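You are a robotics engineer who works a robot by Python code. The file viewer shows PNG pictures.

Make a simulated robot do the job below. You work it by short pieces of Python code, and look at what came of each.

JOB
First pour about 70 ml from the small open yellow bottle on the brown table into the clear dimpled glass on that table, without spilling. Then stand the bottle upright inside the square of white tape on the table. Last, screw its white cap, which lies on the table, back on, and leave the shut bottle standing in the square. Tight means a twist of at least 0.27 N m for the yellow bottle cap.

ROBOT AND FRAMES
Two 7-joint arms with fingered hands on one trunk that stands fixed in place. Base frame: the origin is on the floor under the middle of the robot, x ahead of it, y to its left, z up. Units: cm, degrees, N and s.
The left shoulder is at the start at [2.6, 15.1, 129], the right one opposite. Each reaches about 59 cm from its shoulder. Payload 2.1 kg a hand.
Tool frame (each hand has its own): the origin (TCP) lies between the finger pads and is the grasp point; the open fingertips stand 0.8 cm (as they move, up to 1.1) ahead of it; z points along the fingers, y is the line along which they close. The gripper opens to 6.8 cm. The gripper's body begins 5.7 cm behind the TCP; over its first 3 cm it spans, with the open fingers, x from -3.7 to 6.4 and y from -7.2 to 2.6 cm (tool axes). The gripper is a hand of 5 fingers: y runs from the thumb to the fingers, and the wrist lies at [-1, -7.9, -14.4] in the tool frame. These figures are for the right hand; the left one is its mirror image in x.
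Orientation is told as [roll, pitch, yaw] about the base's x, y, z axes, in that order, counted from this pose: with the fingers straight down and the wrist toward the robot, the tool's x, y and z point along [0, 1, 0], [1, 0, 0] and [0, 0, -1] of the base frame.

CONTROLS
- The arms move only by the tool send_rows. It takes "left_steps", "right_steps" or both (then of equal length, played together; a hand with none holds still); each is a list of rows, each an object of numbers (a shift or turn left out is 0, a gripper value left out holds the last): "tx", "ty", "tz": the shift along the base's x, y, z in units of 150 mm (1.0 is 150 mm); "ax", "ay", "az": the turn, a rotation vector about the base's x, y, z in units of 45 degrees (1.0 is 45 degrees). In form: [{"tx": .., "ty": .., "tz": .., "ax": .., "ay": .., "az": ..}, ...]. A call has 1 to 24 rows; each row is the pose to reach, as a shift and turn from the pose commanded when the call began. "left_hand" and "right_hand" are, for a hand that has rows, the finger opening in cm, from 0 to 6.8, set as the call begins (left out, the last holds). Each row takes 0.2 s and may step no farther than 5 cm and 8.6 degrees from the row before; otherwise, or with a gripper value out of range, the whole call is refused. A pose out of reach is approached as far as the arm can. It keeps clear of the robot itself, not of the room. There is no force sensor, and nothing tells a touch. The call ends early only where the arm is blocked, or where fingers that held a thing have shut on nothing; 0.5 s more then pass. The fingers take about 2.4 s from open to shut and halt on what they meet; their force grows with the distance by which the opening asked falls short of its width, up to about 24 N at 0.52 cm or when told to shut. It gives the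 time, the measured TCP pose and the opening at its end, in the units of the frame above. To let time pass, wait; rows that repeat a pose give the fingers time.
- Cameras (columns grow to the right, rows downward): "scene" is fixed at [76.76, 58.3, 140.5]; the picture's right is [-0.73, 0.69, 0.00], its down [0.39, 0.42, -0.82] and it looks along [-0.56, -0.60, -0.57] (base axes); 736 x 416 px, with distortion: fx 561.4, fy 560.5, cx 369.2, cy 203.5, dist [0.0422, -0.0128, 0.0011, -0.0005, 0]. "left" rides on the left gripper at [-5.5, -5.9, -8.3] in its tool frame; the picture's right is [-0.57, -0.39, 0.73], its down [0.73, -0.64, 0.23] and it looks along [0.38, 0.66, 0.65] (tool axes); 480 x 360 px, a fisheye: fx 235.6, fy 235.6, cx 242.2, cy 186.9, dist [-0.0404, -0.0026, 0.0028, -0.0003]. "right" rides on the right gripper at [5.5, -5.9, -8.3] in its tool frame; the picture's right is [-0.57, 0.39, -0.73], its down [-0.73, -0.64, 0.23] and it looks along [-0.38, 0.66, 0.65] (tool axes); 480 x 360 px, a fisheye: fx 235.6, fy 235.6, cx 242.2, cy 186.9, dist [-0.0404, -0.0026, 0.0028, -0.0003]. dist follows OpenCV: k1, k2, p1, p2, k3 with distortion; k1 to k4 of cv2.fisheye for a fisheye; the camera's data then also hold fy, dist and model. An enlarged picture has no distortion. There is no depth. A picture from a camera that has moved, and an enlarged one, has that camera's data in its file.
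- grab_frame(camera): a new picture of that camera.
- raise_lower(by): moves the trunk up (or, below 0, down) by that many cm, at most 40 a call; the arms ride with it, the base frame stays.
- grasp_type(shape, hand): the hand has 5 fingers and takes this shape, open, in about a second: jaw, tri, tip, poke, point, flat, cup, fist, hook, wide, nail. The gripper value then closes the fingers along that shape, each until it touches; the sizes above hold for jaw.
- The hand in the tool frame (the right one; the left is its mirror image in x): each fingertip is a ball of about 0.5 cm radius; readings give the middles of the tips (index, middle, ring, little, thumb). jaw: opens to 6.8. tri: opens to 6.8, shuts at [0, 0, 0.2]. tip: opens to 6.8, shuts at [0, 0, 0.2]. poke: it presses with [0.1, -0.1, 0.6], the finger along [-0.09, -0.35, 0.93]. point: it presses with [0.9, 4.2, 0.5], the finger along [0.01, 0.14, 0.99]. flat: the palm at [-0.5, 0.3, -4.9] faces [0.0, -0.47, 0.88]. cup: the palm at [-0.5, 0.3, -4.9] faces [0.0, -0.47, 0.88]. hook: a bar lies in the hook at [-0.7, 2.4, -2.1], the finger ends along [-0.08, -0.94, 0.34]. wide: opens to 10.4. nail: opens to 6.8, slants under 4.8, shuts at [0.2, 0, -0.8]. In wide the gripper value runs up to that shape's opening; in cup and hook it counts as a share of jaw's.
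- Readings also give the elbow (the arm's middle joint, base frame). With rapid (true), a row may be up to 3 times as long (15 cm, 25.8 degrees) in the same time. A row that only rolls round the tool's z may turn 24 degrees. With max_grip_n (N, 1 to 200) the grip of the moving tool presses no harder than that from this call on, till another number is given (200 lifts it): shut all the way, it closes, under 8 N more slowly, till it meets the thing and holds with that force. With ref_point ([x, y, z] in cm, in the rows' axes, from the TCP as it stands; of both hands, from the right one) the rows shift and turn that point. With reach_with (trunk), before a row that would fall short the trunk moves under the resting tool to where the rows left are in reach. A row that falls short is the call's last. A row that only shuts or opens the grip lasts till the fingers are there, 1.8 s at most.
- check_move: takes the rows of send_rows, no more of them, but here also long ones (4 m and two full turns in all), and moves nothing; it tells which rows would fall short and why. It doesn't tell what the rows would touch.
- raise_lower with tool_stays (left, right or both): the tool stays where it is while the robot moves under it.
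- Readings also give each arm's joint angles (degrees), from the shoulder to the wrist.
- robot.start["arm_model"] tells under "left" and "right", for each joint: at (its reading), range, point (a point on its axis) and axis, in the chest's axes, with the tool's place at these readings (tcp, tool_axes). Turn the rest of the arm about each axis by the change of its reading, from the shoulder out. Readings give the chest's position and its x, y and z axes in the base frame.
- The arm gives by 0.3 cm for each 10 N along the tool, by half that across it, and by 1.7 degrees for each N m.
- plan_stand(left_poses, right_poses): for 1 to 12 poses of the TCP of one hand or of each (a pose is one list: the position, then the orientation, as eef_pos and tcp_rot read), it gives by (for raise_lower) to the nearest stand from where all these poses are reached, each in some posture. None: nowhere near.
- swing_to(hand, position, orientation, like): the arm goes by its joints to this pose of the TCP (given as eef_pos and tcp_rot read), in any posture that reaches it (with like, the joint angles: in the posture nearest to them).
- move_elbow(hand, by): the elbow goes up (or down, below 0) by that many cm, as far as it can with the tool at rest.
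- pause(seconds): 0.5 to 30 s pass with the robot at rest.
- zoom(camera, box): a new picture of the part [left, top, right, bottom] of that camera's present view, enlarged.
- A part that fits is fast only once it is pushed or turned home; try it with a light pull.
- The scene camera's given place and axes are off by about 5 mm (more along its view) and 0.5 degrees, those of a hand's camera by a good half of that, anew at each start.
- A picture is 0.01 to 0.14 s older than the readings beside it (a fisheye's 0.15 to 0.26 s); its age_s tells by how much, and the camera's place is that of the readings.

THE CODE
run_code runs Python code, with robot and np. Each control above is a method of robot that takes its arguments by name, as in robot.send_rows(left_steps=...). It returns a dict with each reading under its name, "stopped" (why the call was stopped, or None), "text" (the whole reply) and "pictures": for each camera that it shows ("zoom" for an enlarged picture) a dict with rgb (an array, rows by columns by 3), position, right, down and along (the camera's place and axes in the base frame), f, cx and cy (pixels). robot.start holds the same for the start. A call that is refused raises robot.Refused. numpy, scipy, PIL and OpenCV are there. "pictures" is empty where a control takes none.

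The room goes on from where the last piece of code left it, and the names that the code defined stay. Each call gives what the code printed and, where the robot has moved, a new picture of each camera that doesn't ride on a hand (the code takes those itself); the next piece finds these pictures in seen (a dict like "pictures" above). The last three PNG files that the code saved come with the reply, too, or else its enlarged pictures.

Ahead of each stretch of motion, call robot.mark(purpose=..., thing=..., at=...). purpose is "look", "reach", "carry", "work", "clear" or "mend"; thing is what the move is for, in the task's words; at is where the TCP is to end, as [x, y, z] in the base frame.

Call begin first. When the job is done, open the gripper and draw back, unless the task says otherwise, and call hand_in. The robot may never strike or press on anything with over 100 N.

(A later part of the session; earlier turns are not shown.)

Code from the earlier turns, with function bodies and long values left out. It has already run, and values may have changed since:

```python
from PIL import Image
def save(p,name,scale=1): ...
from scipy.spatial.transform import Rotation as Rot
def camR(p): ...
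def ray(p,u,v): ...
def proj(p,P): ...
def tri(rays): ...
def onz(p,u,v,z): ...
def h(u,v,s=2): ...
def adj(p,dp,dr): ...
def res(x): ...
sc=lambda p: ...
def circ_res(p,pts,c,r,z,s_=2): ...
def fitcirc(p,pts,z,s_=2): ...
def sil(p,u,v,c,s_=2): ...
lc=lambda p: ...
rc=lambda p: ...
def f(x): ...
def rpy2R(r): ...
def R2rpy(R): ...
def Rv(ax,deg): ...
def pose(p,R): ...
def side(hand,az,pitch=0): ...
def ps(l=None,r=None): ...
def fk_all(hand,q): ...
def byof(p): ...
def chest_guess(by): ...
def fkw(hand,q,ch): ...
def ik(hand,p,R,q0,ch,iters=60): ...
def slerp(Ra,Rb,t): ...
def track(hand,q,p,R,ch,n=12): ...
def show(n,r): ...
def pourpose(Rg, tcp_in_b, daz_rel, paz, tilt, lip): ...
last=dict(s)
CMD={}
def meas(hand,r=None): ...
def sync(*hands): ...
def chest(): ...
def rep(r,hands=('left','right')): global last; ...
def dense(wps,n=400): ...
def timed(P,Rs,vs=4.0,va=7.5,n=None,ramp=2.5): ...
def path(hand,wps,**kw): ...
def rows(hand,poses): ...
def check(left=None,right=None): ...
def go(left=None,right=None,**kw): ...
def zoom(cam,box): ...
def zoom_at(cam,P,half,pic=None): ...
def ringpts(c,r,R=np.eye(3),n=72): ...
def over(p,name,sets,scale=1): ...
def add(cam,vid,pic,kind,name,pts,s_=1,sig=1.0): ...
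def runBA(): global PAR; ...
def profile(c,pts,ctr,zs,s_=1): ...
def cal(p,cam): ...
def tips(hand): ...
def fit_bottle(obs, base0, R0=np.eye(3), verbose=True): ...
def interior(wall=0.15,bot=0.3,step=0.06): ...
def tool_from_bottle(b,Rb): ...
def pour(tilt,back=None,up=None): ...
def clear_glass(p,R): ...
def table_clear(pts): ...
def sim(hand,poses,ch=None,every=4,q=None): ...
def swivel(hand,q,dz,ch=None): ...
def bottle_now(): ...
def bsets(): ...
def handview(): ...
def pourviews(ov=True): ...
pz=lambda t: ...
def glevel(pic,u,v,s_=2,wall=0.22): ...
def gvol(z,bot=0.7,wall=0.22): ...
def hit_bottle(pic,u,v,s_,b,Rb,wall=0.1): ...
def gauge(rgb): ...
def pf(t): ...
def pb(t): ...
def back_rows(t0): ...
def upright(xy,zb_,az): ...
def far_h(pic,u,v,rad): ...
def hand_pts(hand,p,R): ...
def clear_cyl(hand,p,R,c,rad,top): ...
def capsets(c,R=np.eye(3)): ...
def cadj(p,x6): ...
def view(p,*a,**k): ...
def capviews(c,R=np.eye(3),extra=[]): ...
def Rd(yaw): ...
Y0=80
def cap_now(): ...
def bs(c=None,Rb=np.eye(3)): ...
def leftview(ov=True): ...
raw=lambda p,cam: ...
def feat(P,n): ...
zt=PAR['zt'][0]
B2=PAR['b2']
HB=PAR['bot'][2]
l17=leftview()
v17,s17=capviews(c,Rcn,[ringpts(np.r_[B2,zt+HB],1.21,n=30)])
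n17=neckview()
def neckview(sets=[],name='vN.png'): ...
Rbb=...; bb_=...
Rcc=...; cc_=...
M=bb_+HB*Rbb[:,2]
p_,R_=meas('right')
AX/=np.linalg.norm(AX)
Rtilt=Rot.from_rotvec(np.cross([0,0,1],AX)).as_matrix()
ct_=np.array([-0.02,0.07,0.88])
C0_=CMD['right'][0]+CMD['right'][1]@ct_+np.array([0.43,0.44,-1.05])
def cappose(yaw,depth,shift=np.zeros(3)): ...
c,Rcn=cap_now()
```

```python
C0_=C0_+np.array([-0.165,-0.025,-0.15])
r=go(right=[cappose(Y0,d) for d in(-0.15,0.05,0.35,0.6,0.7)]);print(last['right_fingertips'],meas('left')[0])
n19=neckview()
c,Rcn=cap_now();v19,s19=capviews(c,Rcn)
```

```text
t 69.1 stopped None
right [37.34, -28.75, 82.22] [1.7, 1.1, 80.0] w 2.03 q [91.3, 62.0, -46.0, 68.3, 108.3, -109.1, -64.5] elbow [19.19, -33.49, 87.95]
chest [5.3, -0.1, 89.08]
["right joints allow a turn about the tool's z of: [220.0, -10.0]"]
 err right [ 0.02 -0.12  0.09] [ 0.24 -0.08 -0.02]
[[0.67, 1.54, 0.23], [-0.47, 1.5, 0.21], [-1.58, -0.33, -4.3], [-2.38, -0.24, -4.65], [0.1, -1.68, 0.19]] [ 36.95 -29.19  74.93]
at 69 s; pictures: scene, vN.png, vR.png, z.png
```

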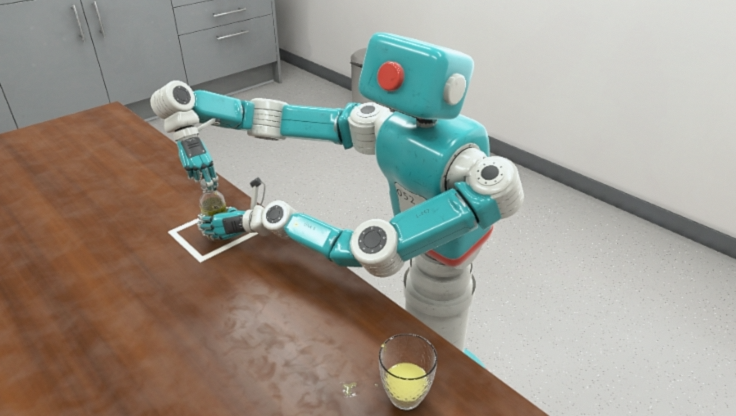

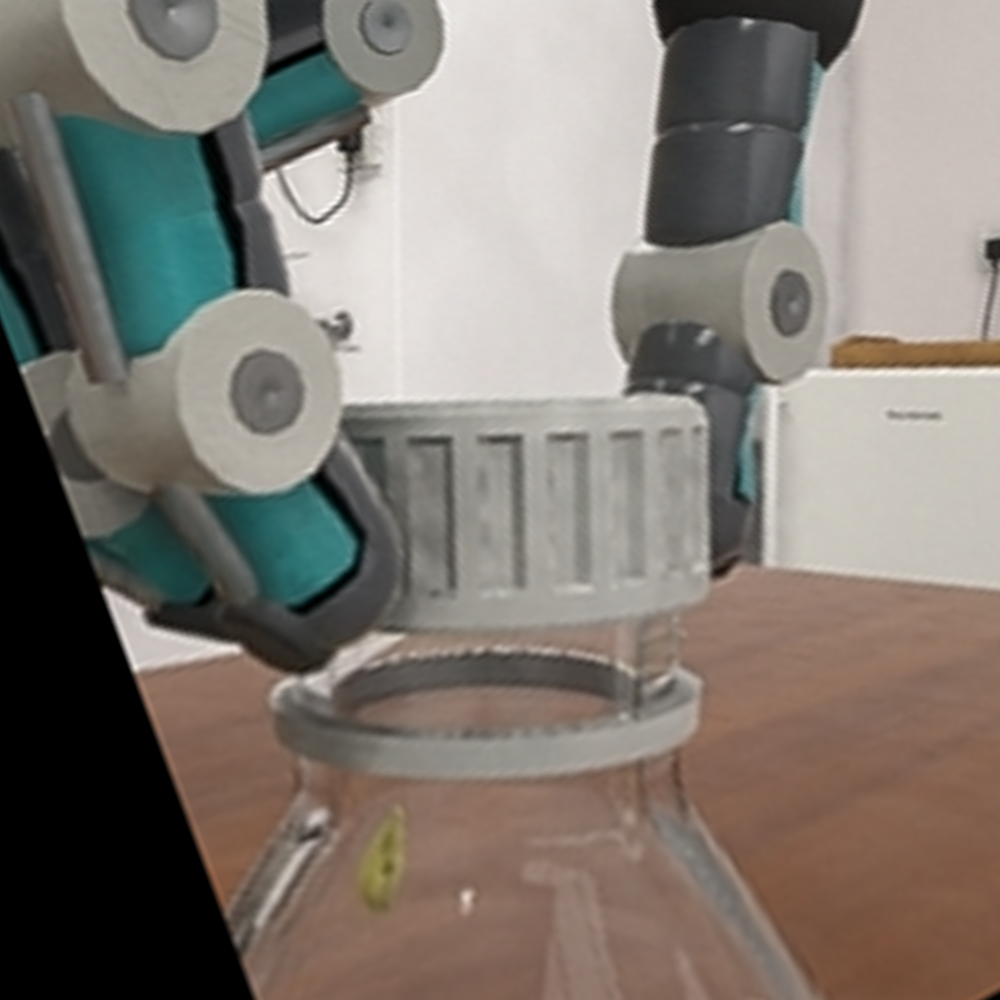

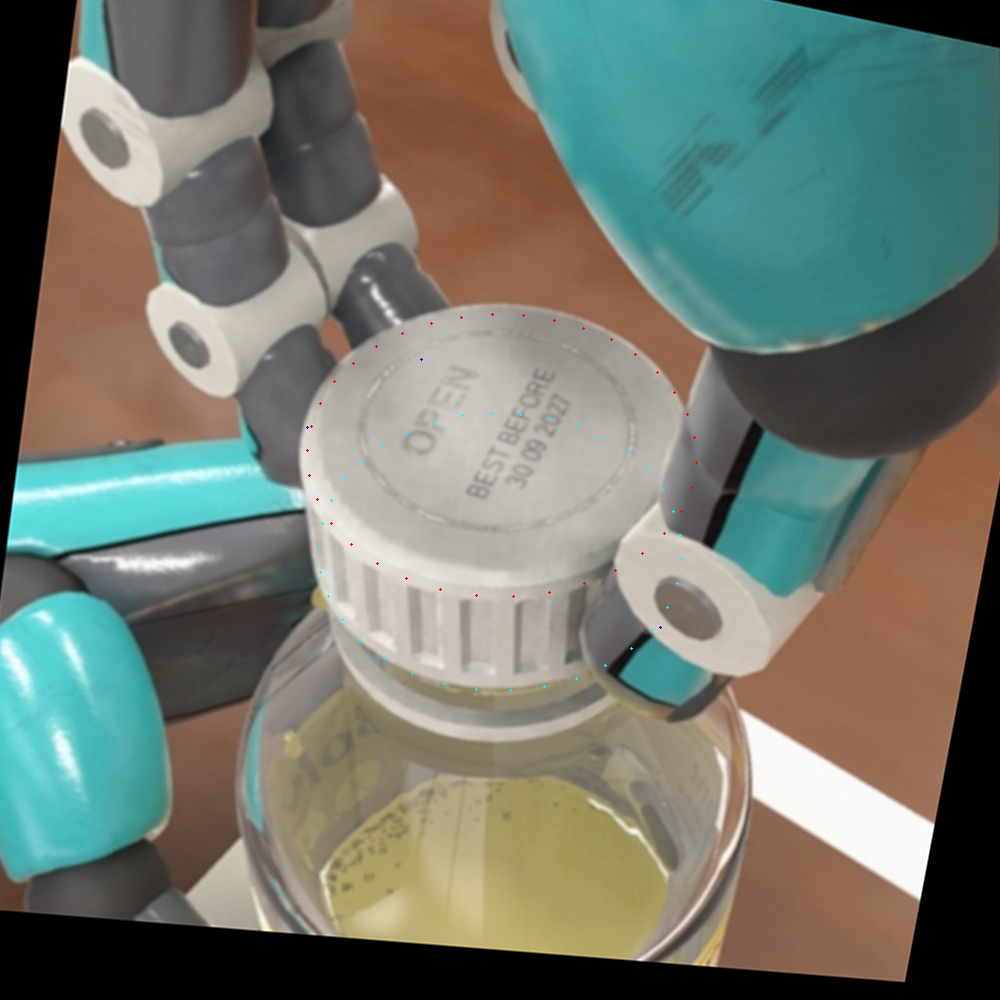

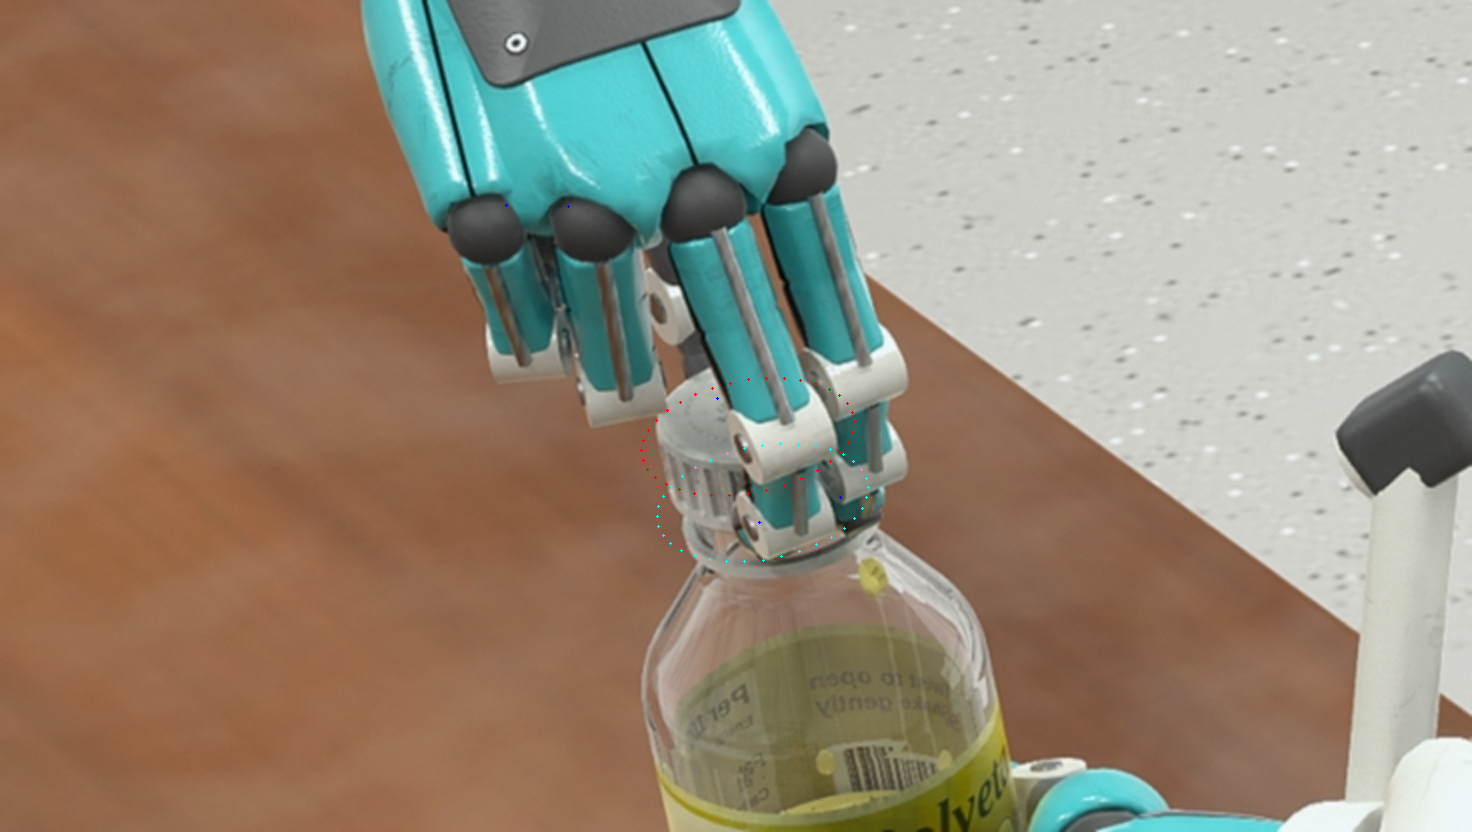

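```python
robot.mark(purpose='work',thing='white cap',at=[float(v) for v in cappose(-70,0.85)[0].round(1)])
C1_=C0_-AX*0.7
AX=np.array([0.022,0.011,1.]);AX/=np.linalg.norm(AX);Rtilt=Rot.from_rotvec(np.cross([0,0,1],AX)).as_matrix();C0_=C1_+AX*0.7
def stroke(y0,y1,d0,d1,step=8.2,ramp=2,shift=np.zeros(3)):
    n=int(np.ceil(abs(y1-y0)/step+ramp));k=np.arange(n)+.5;v=np.minimum(1,np.minimum(k,n-k)/ramp);u=np.cumsum(v)/v.sum()
    return [cappose(y0+(y1-y0)*t,d0+(d1-d0)*t,shift) for t in u]
st=stroke(Y0,-70,0.7,0.85);print(len(st))
r=go(right=st);print(last['right_fingertips'],meas('left')[0])
n20=neckview()
c,Rcn=cap_now();v20,s20=capviews(c,Rcn)
```

```text
21
t 73.7 stopped None
right [37.29, -28.38, 82.21] [-1.5, -0.2, -69.8] w 1.99 q [116.7, 64.1, -87.1, 109.5, 64.4, -117.0, 103.2] elbow [18.49, -33.66, 91.92]
chest [5.33, -0.1, 89.38]
["right joints allow a turn about the tool's z of: [80.0, -180.0]"]
 err right [-0.05  0.12  0.24] [-0.07  0.08  0.2 ]
[[0.59, 1.37, 0.19], [-0.69, 1.47, 0.14], [-1.58, -0.33, -4.3], [-2.38, -0.24, -4.65], [-0.19, -1.69, 0.18]] [ 36.98 -29.19  74.88]
at 74 s; pictures: scene, vN.png, vR.png, z.png
```

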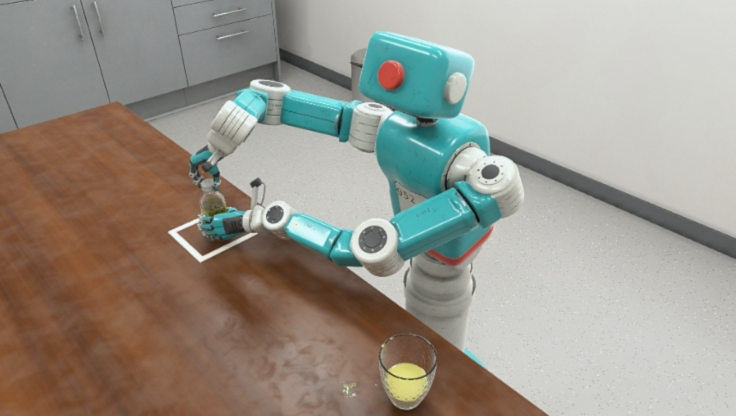

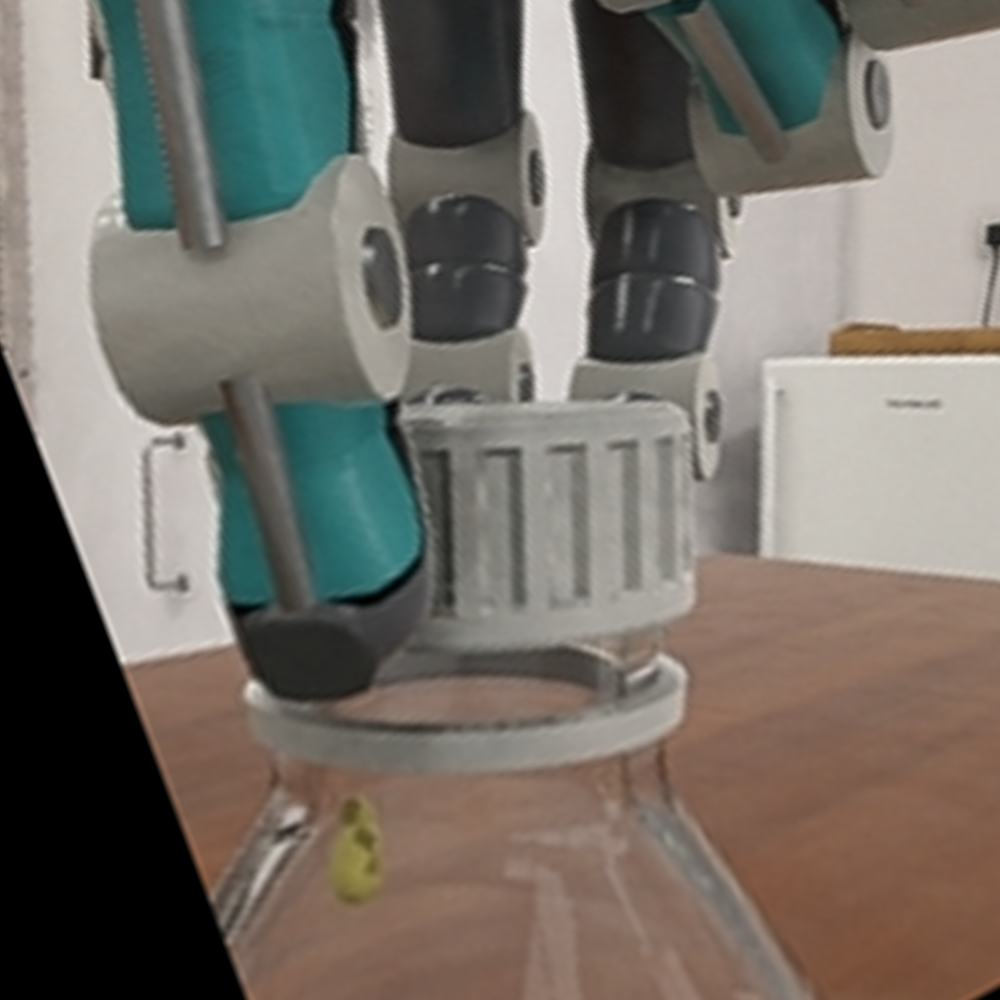

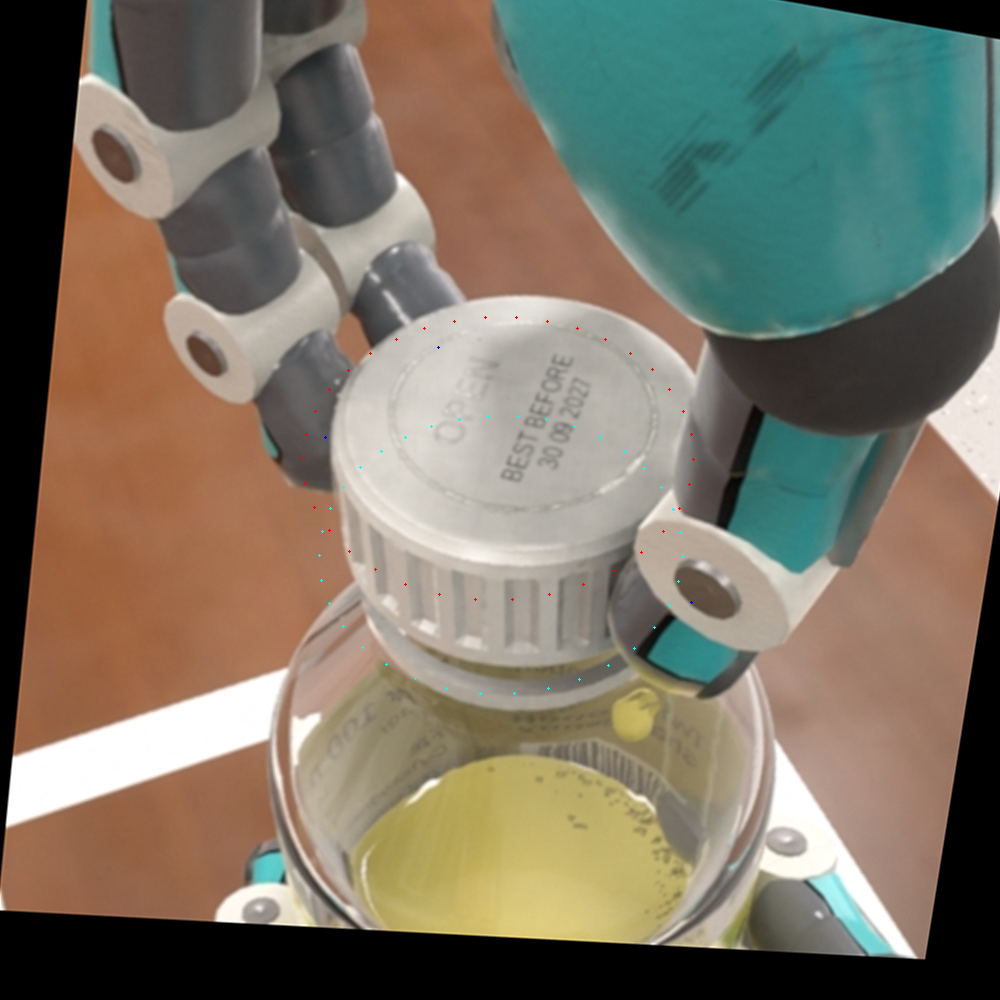

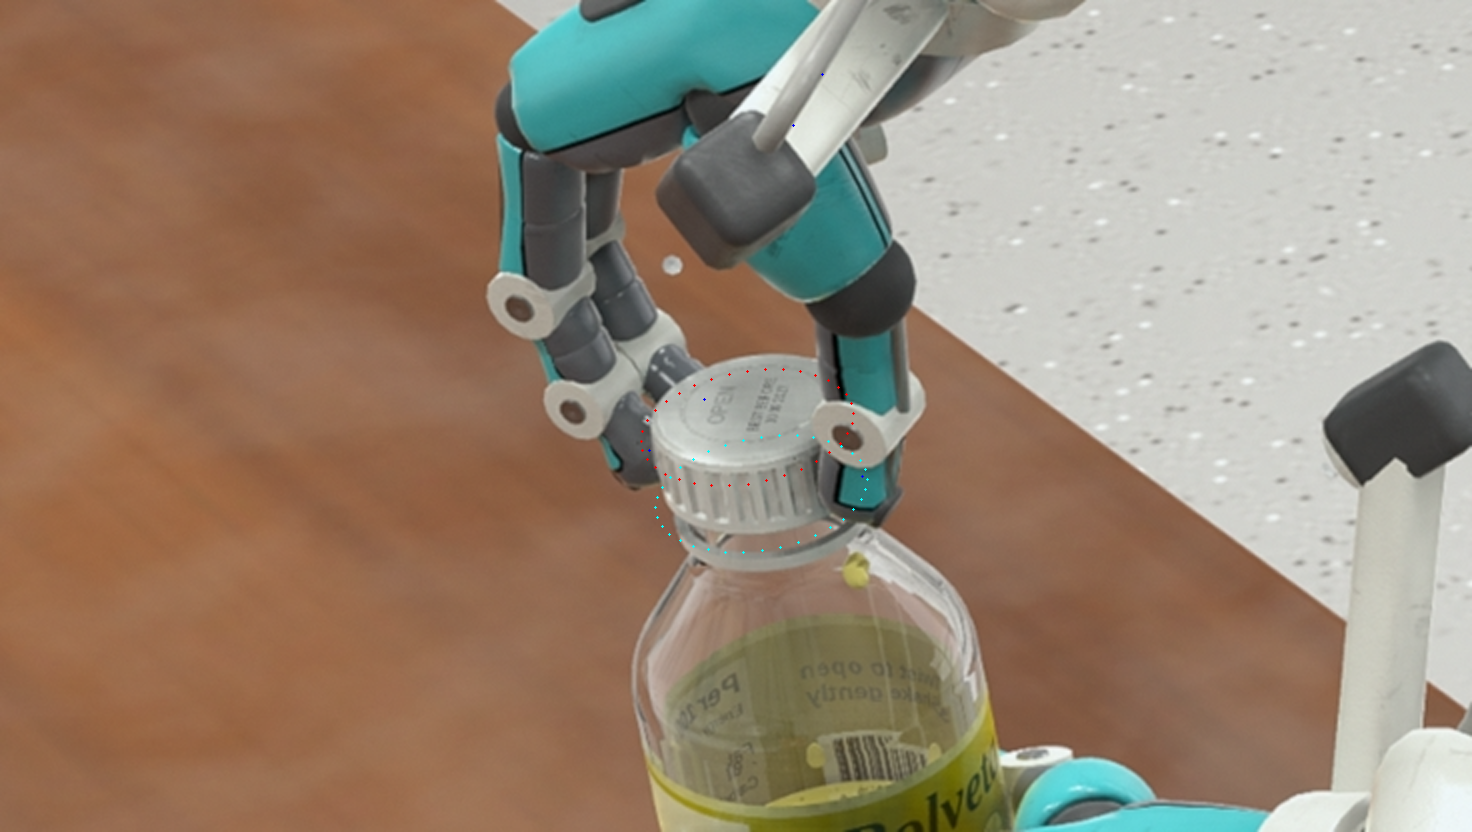

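```python
def rewind(y0,y1,d0,d1):
    r=go(right=[CMD['right']],right_hand=4.0)
    try: r=go(right=stroke(y0,y1,d0,d1,step=14))
    except robot.Refused as e:
        print('refused',e);r=go(right=stroke(y0,y1,d0,d1))
    return r
r=rewind(-70,Y0,0.85,0.62);print(last['right_fingertips'])
n21=neckview()
c,Rcn=cap_now();v21,s21=capviews(c,Rcn)
```

```text
t 75.0 stopped None
right [37.21, -28.59, 81.82] [-1.6, -0.2, -69.7] w 4.04 q [116.6, 64.1, -87.2, 109.8, 64.4, -117.0, 103.6] elbow [18.4, -33.61, 91.71]
chest [5.46, -0.19, 89.3]
["right joints allow a turn about the tool's z of: [80.0, -180.0]"]
 err right [-0.13 -0.09 -0.15] [-0.11  0.17  0.3 ]
t 78.0 stopped None
right [37.27, -28.65, 82.05] [1.1, 0.6, 79.8] w 4.04 q [111.4, 67.4, -80.2, 69.5, 122.9, -98.1, -69.5] elbow [17.33, -34.35, 90.67]
chest [5.46, -0.09, 89.21]
["right joints allow a turn about the tool's z of: [230.0, -30.0]"]
 err right [-0.05 -0.01 -0.16] [ 0.23 -0.07 -0.21]
[[0.58, 2.47, 0.33], [-0.67, 2.45, 0.31], [-1.6, -0.5, -3.65], [-2.36, -0.65, -4.17], [-0.02, -2.56, 0.18]]
at 78 s; pictures: scene, vN.png, vR.png, z.png
```

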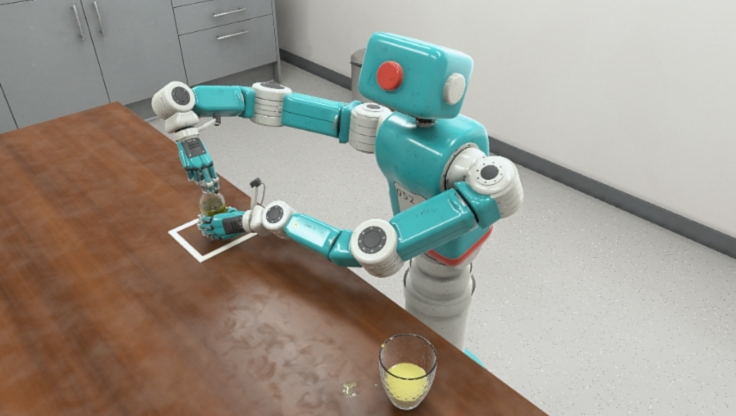

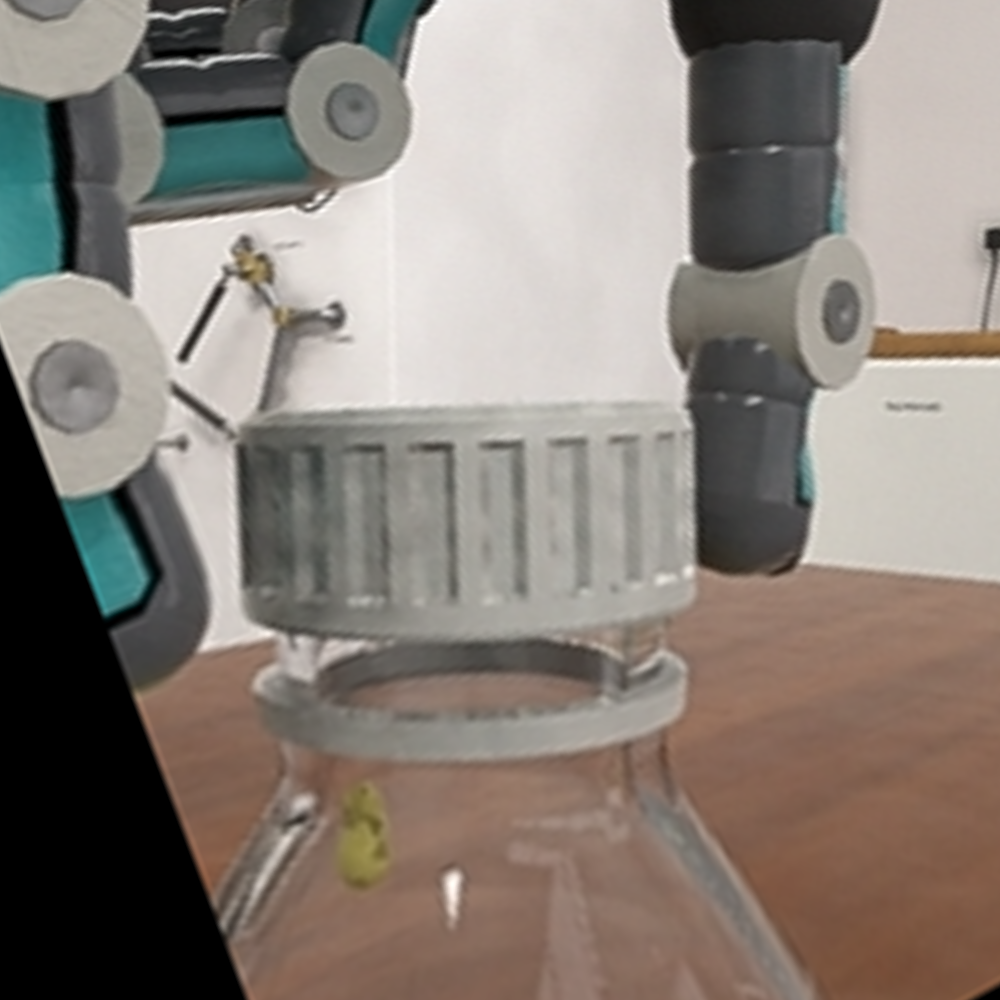

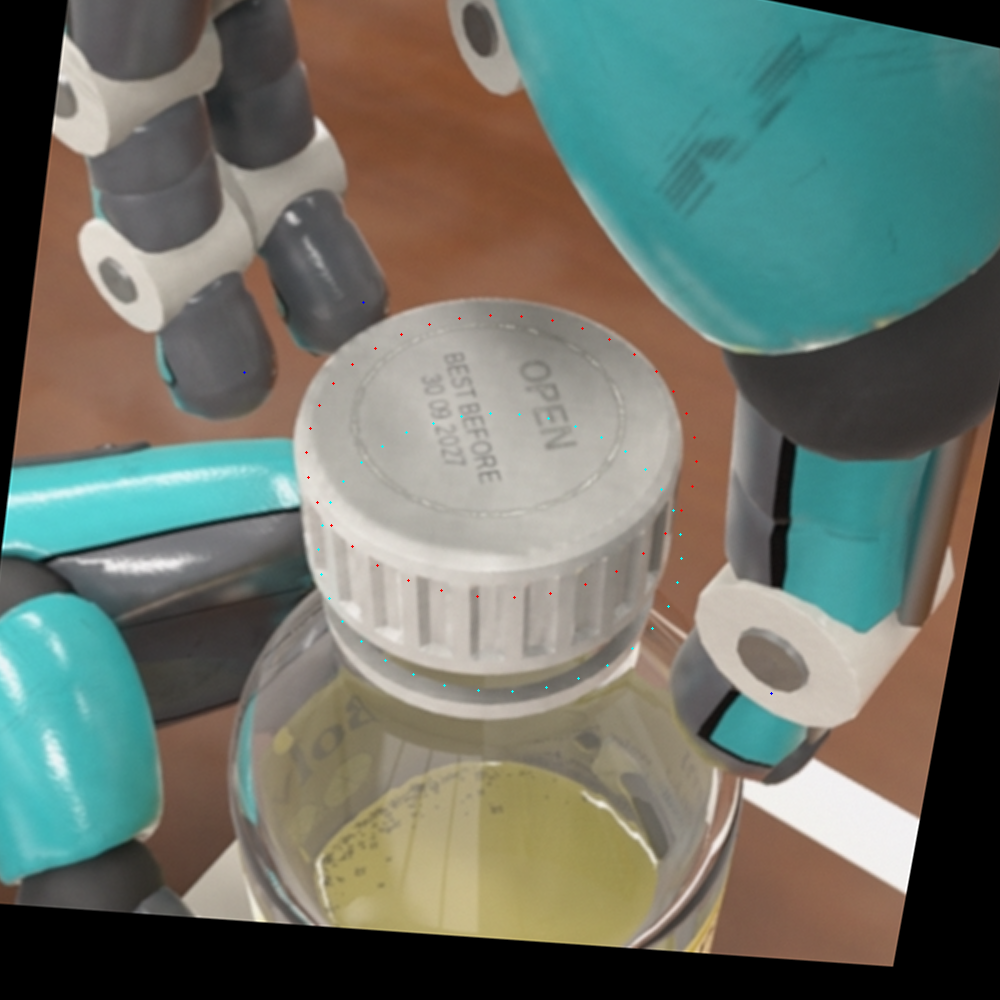

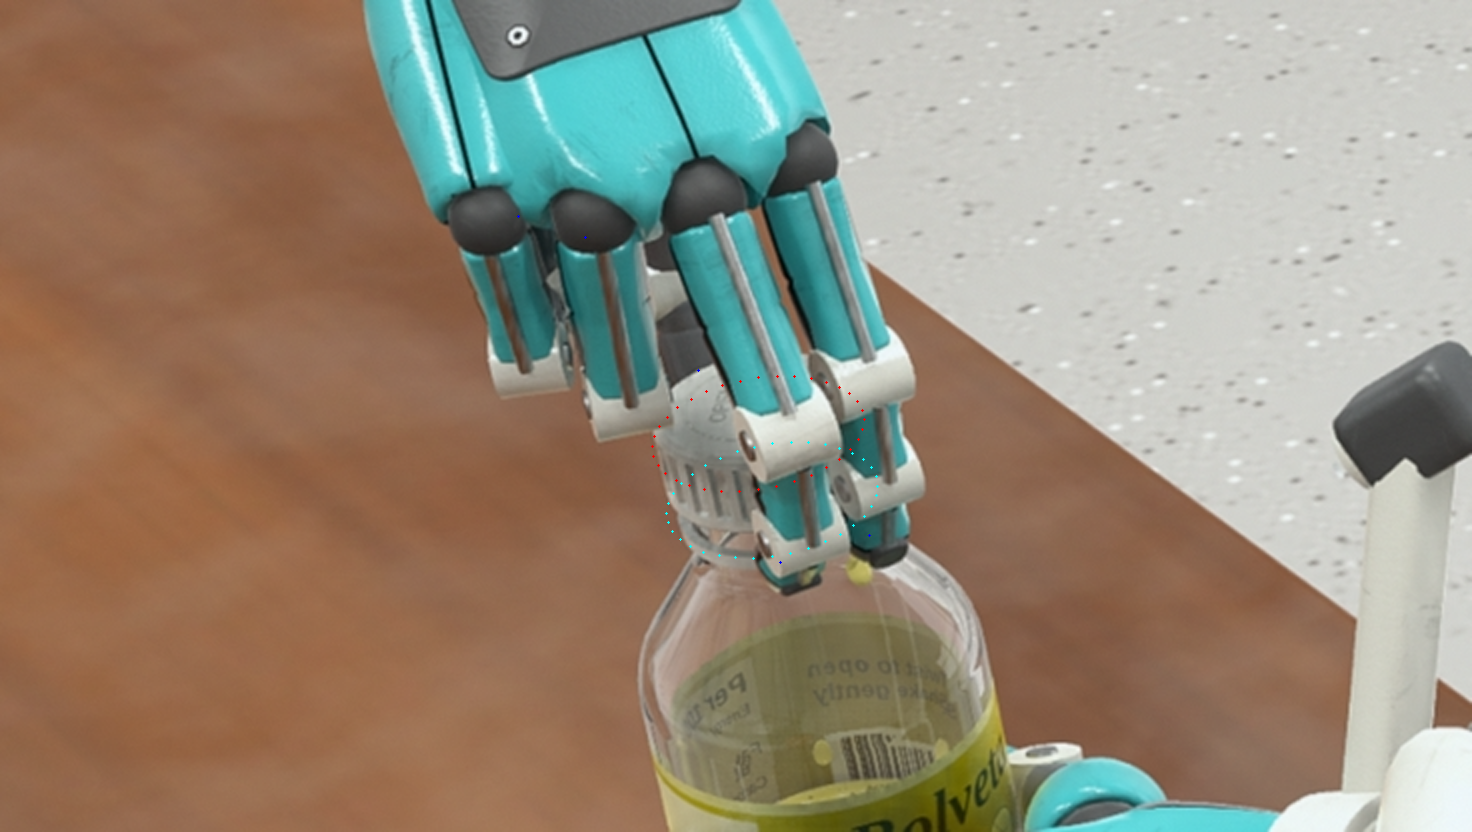

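```python
r=go(right=[CMD['right']],right_hand=0.0,max_grip_n=24);print(last['right_fingertips'])
c,Rcn=cap_now();v22a=view(cal(zoom('right',[165,165,290,300]),'right'),c+[0,0,.5],3.8,1000)
r=go(right=stroke(Y0,-70,0.62,0.73));print(last['right_fingertips'],meas('left')[0],last['left_tcp_rot'])
n22=neckview()
c,Rcn=cap_now();v22,s22=capviews(c,Rcn)
Image.fromarray(np.hstack([v22a['rgb'][200:900,150:850],v22['rgb'][200:900,150:850]])).save('vR.png')
```

```text
t 79.6 stopped None
right [37.25, -28.69, 82.03] [1.2, 0.6, 79.8] w 1.81 q [111.4, 67.5, -80.3, 69.5, 122.8, -98.1, -69.3] elbow [17.33, -34.35, 90.67]
chest [5.45, -0.1, 89.21]
["right joints allow a turn about the tool's z of: [230.0, -30.0]"]
 err right [-0.07 -0.05 -0.18] [ 0.25  0.03 -0.21]
[[0.21, 1.59, 0.25], [-0.83, 1.43, 0.22], [-1.66, -0.51, -3.97], [-2.41, -0.54, -4.44], [0.1, -1.61, 0.2]]
t 84.1 stopped None
right [37.26, -28.4, 82.03] [-1.2, -0.3, -70.1] w 1.61 q [122.9, 64.0, -94.1, 109.9, 66.8, -115.0, 105.1] elbow [17.88, -33.51, 92.57]
chest [5.38, -0.1, 88.95]
["right joints allow a turn about the tool's z of: [80.0, -180.0]"]
 err right [-0.08  0.1  -0.06] [-0.06 -0.24 -0.1 ]
[[0.11, 1.49, 0.16], [-0.55, 1.32, 0.14], [-1.73, -0.28, -4.21], [-2.43, -0.41, -4.72], [0.04, -1.7, 0.2]] [ 37.05 -29.22  74.98] [-73.0, 0.0, -7.0]
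at 84 s; pictures: scene, vN.png, z.png, vR.png
```

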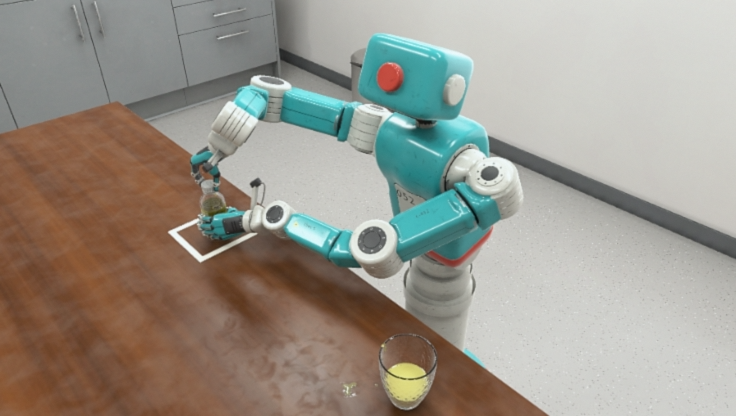

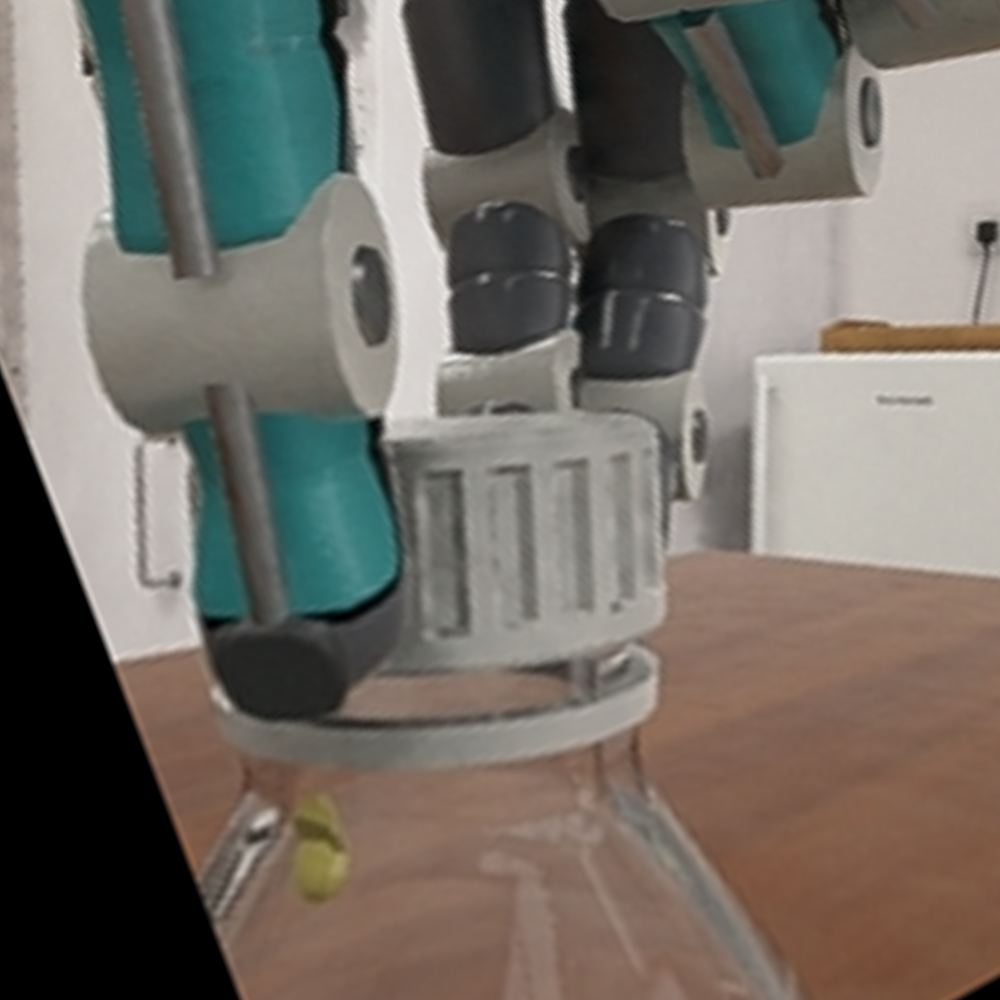

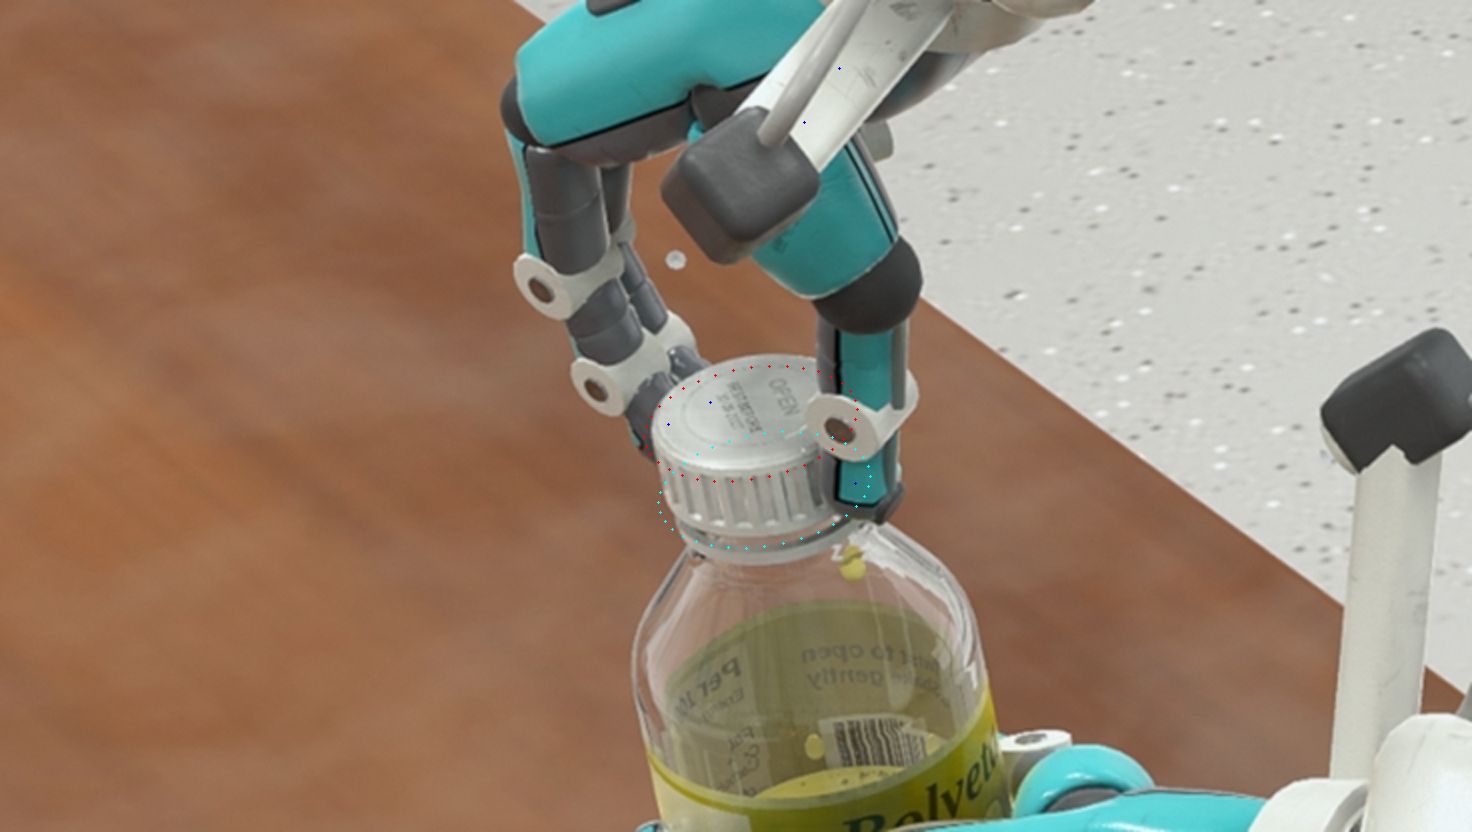

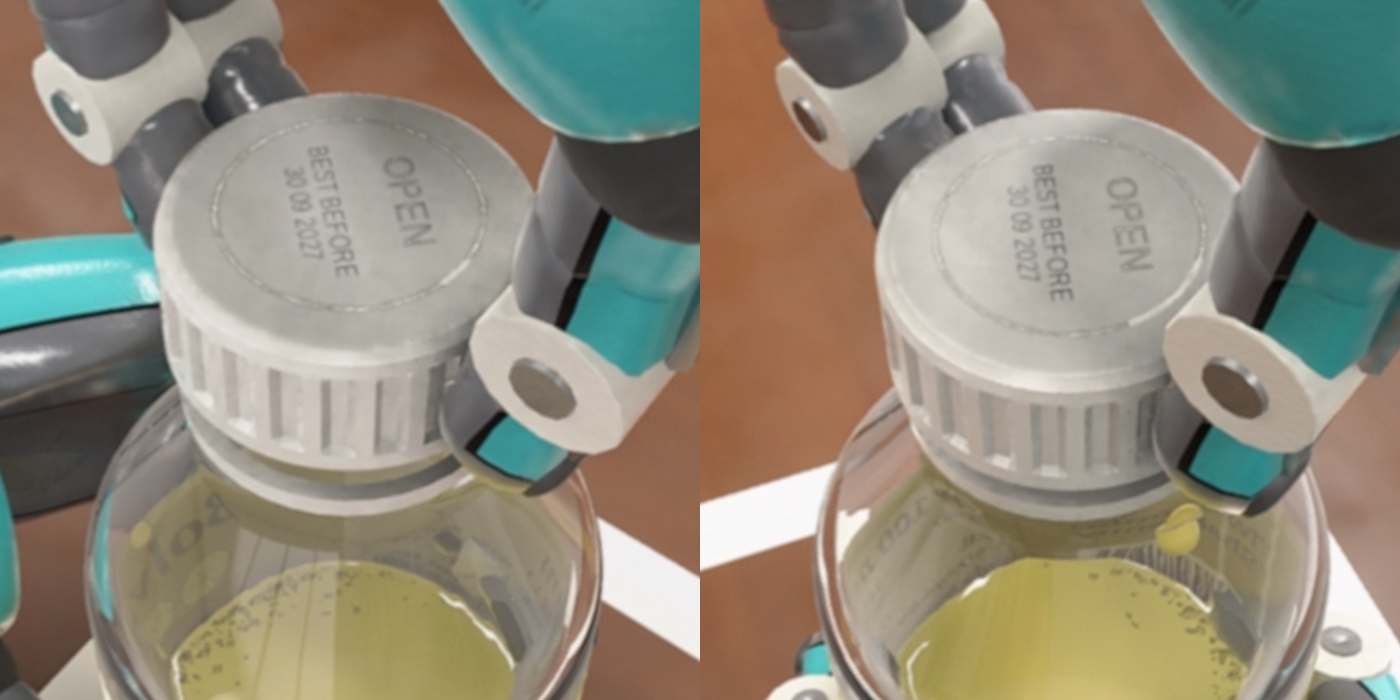

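```python
def capshot():
    c,Rcn=cap_now();return view(cal(zoom('right',[165,165,290,300]),'right'),c+[0,0,.5],3.8,1000)
r=rewind(-70,Y0,0.73,0.70)
n23a=neckview()
if not r['stopped']:
    r=go(right=[CMD['right']],right_hand=0.0,max_grip_n=24);print(last['right_fingertips'])
    va=capshot()
    r=go(right=stroke(Y0,-70,0.70,0.85));print(last['right_fingertips'],meas('left')[0],last['left_tcp_rot'])
n23=neckview()
c,Rcn=cap_now();v23,s23=capviews(c,Rcn)
Image.fromarray(np.hstack([n23a['rgb'][250:,100:850],n23['rgb'][250:,100:850]])).save('vN.png')
Image.fromarray(np.hstack([va['rgb'][200:900,150:850],v23['rgb'][200:900,150:850]])).save('vR.png')
```

```text
t 85.5 stopped None
right [37.31, -28.44, 82.05] [-1.2, -0.3, -70.0] w 4.06 q [122.9, 64.0, -94.0, 109.7, 66.8, -114.9, 104.9] elbow [17.88, -33.51, 92.57]
chest [5.39, -0.13, 88.95]
["right joints allow a turn about the tool's z of: [80.0, -180.0]"]
 err right [-0.03  0.06 -0.04] [-0.06 -0.24 -0.  ]
t 88.6 stopped None
right [37.28, -28.67, 82.0] [1.0, 0.6, 79.8] w 4.02 q [116.4, 67.7, -87.2, 69.4, 125.4, -96.9, -70.4] elbow [17.34, -34.26, 91.25]
chest [5.44, -0.29, 88.96]
["right joints allow a turn about the tool's z of: [230.0, -30.0]"]
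 err right [-0.03 -0.03 -0.13] [ 0.21 -0.17 -0.21]
t 90.2 stopped None
right [37.31, -28.59, 82.09] [1.2, 0.5, 79.8] w 1.86 q [116.3, 67.8, -87.2, 69.6, 125.3, -96.6, -70.3] elbow [16.93, -34.2, 91.06]
chest [5.44, -0.3, 88.96]
["right joints allow a turn about the tool's z of: [230.0, -30.0]"]
 err right [-0.    0.05 -0.04] [ 0.35  0.01 -0.21]
[[0.2, 1.62, 0.18], [-0.63, 1.37, 0.19], [-1.72, -0.48, -4.0], [-2.41, -0.48, -4.29], [0.19, -1.6, 0.2]]
t 94.8 stopped None
right [37.33, -28.48, 81.91] [-1.3, 0.0, -69.6] w 1.59 q [125.0, 64.2, -96.6, 110.0, 67.8, -113.8, 105.0] elbow [17.91, -33.87, 92.67]
chest [5.6, -0.22, 88.93]
["right joints allow a turn about the tool's z of: [80.0, -180.0]"]
 err right [-0.01  0.02 -0.06] [ 0.19 -0.04  0.4 ]
[[0.54, 1.44, 0.31], [-0.9, 1.34, 0.25], [-1.48, -0.39, -4.27], [-2.5, -0.47, -4.51], [-0.5, -1.49, 0.12]] [ 36.95 -29.16  74.9 ] [-73.1, 0.1, -7.3]
at 95 s; pictures: scene, z.png, vN.png, vR.png
```

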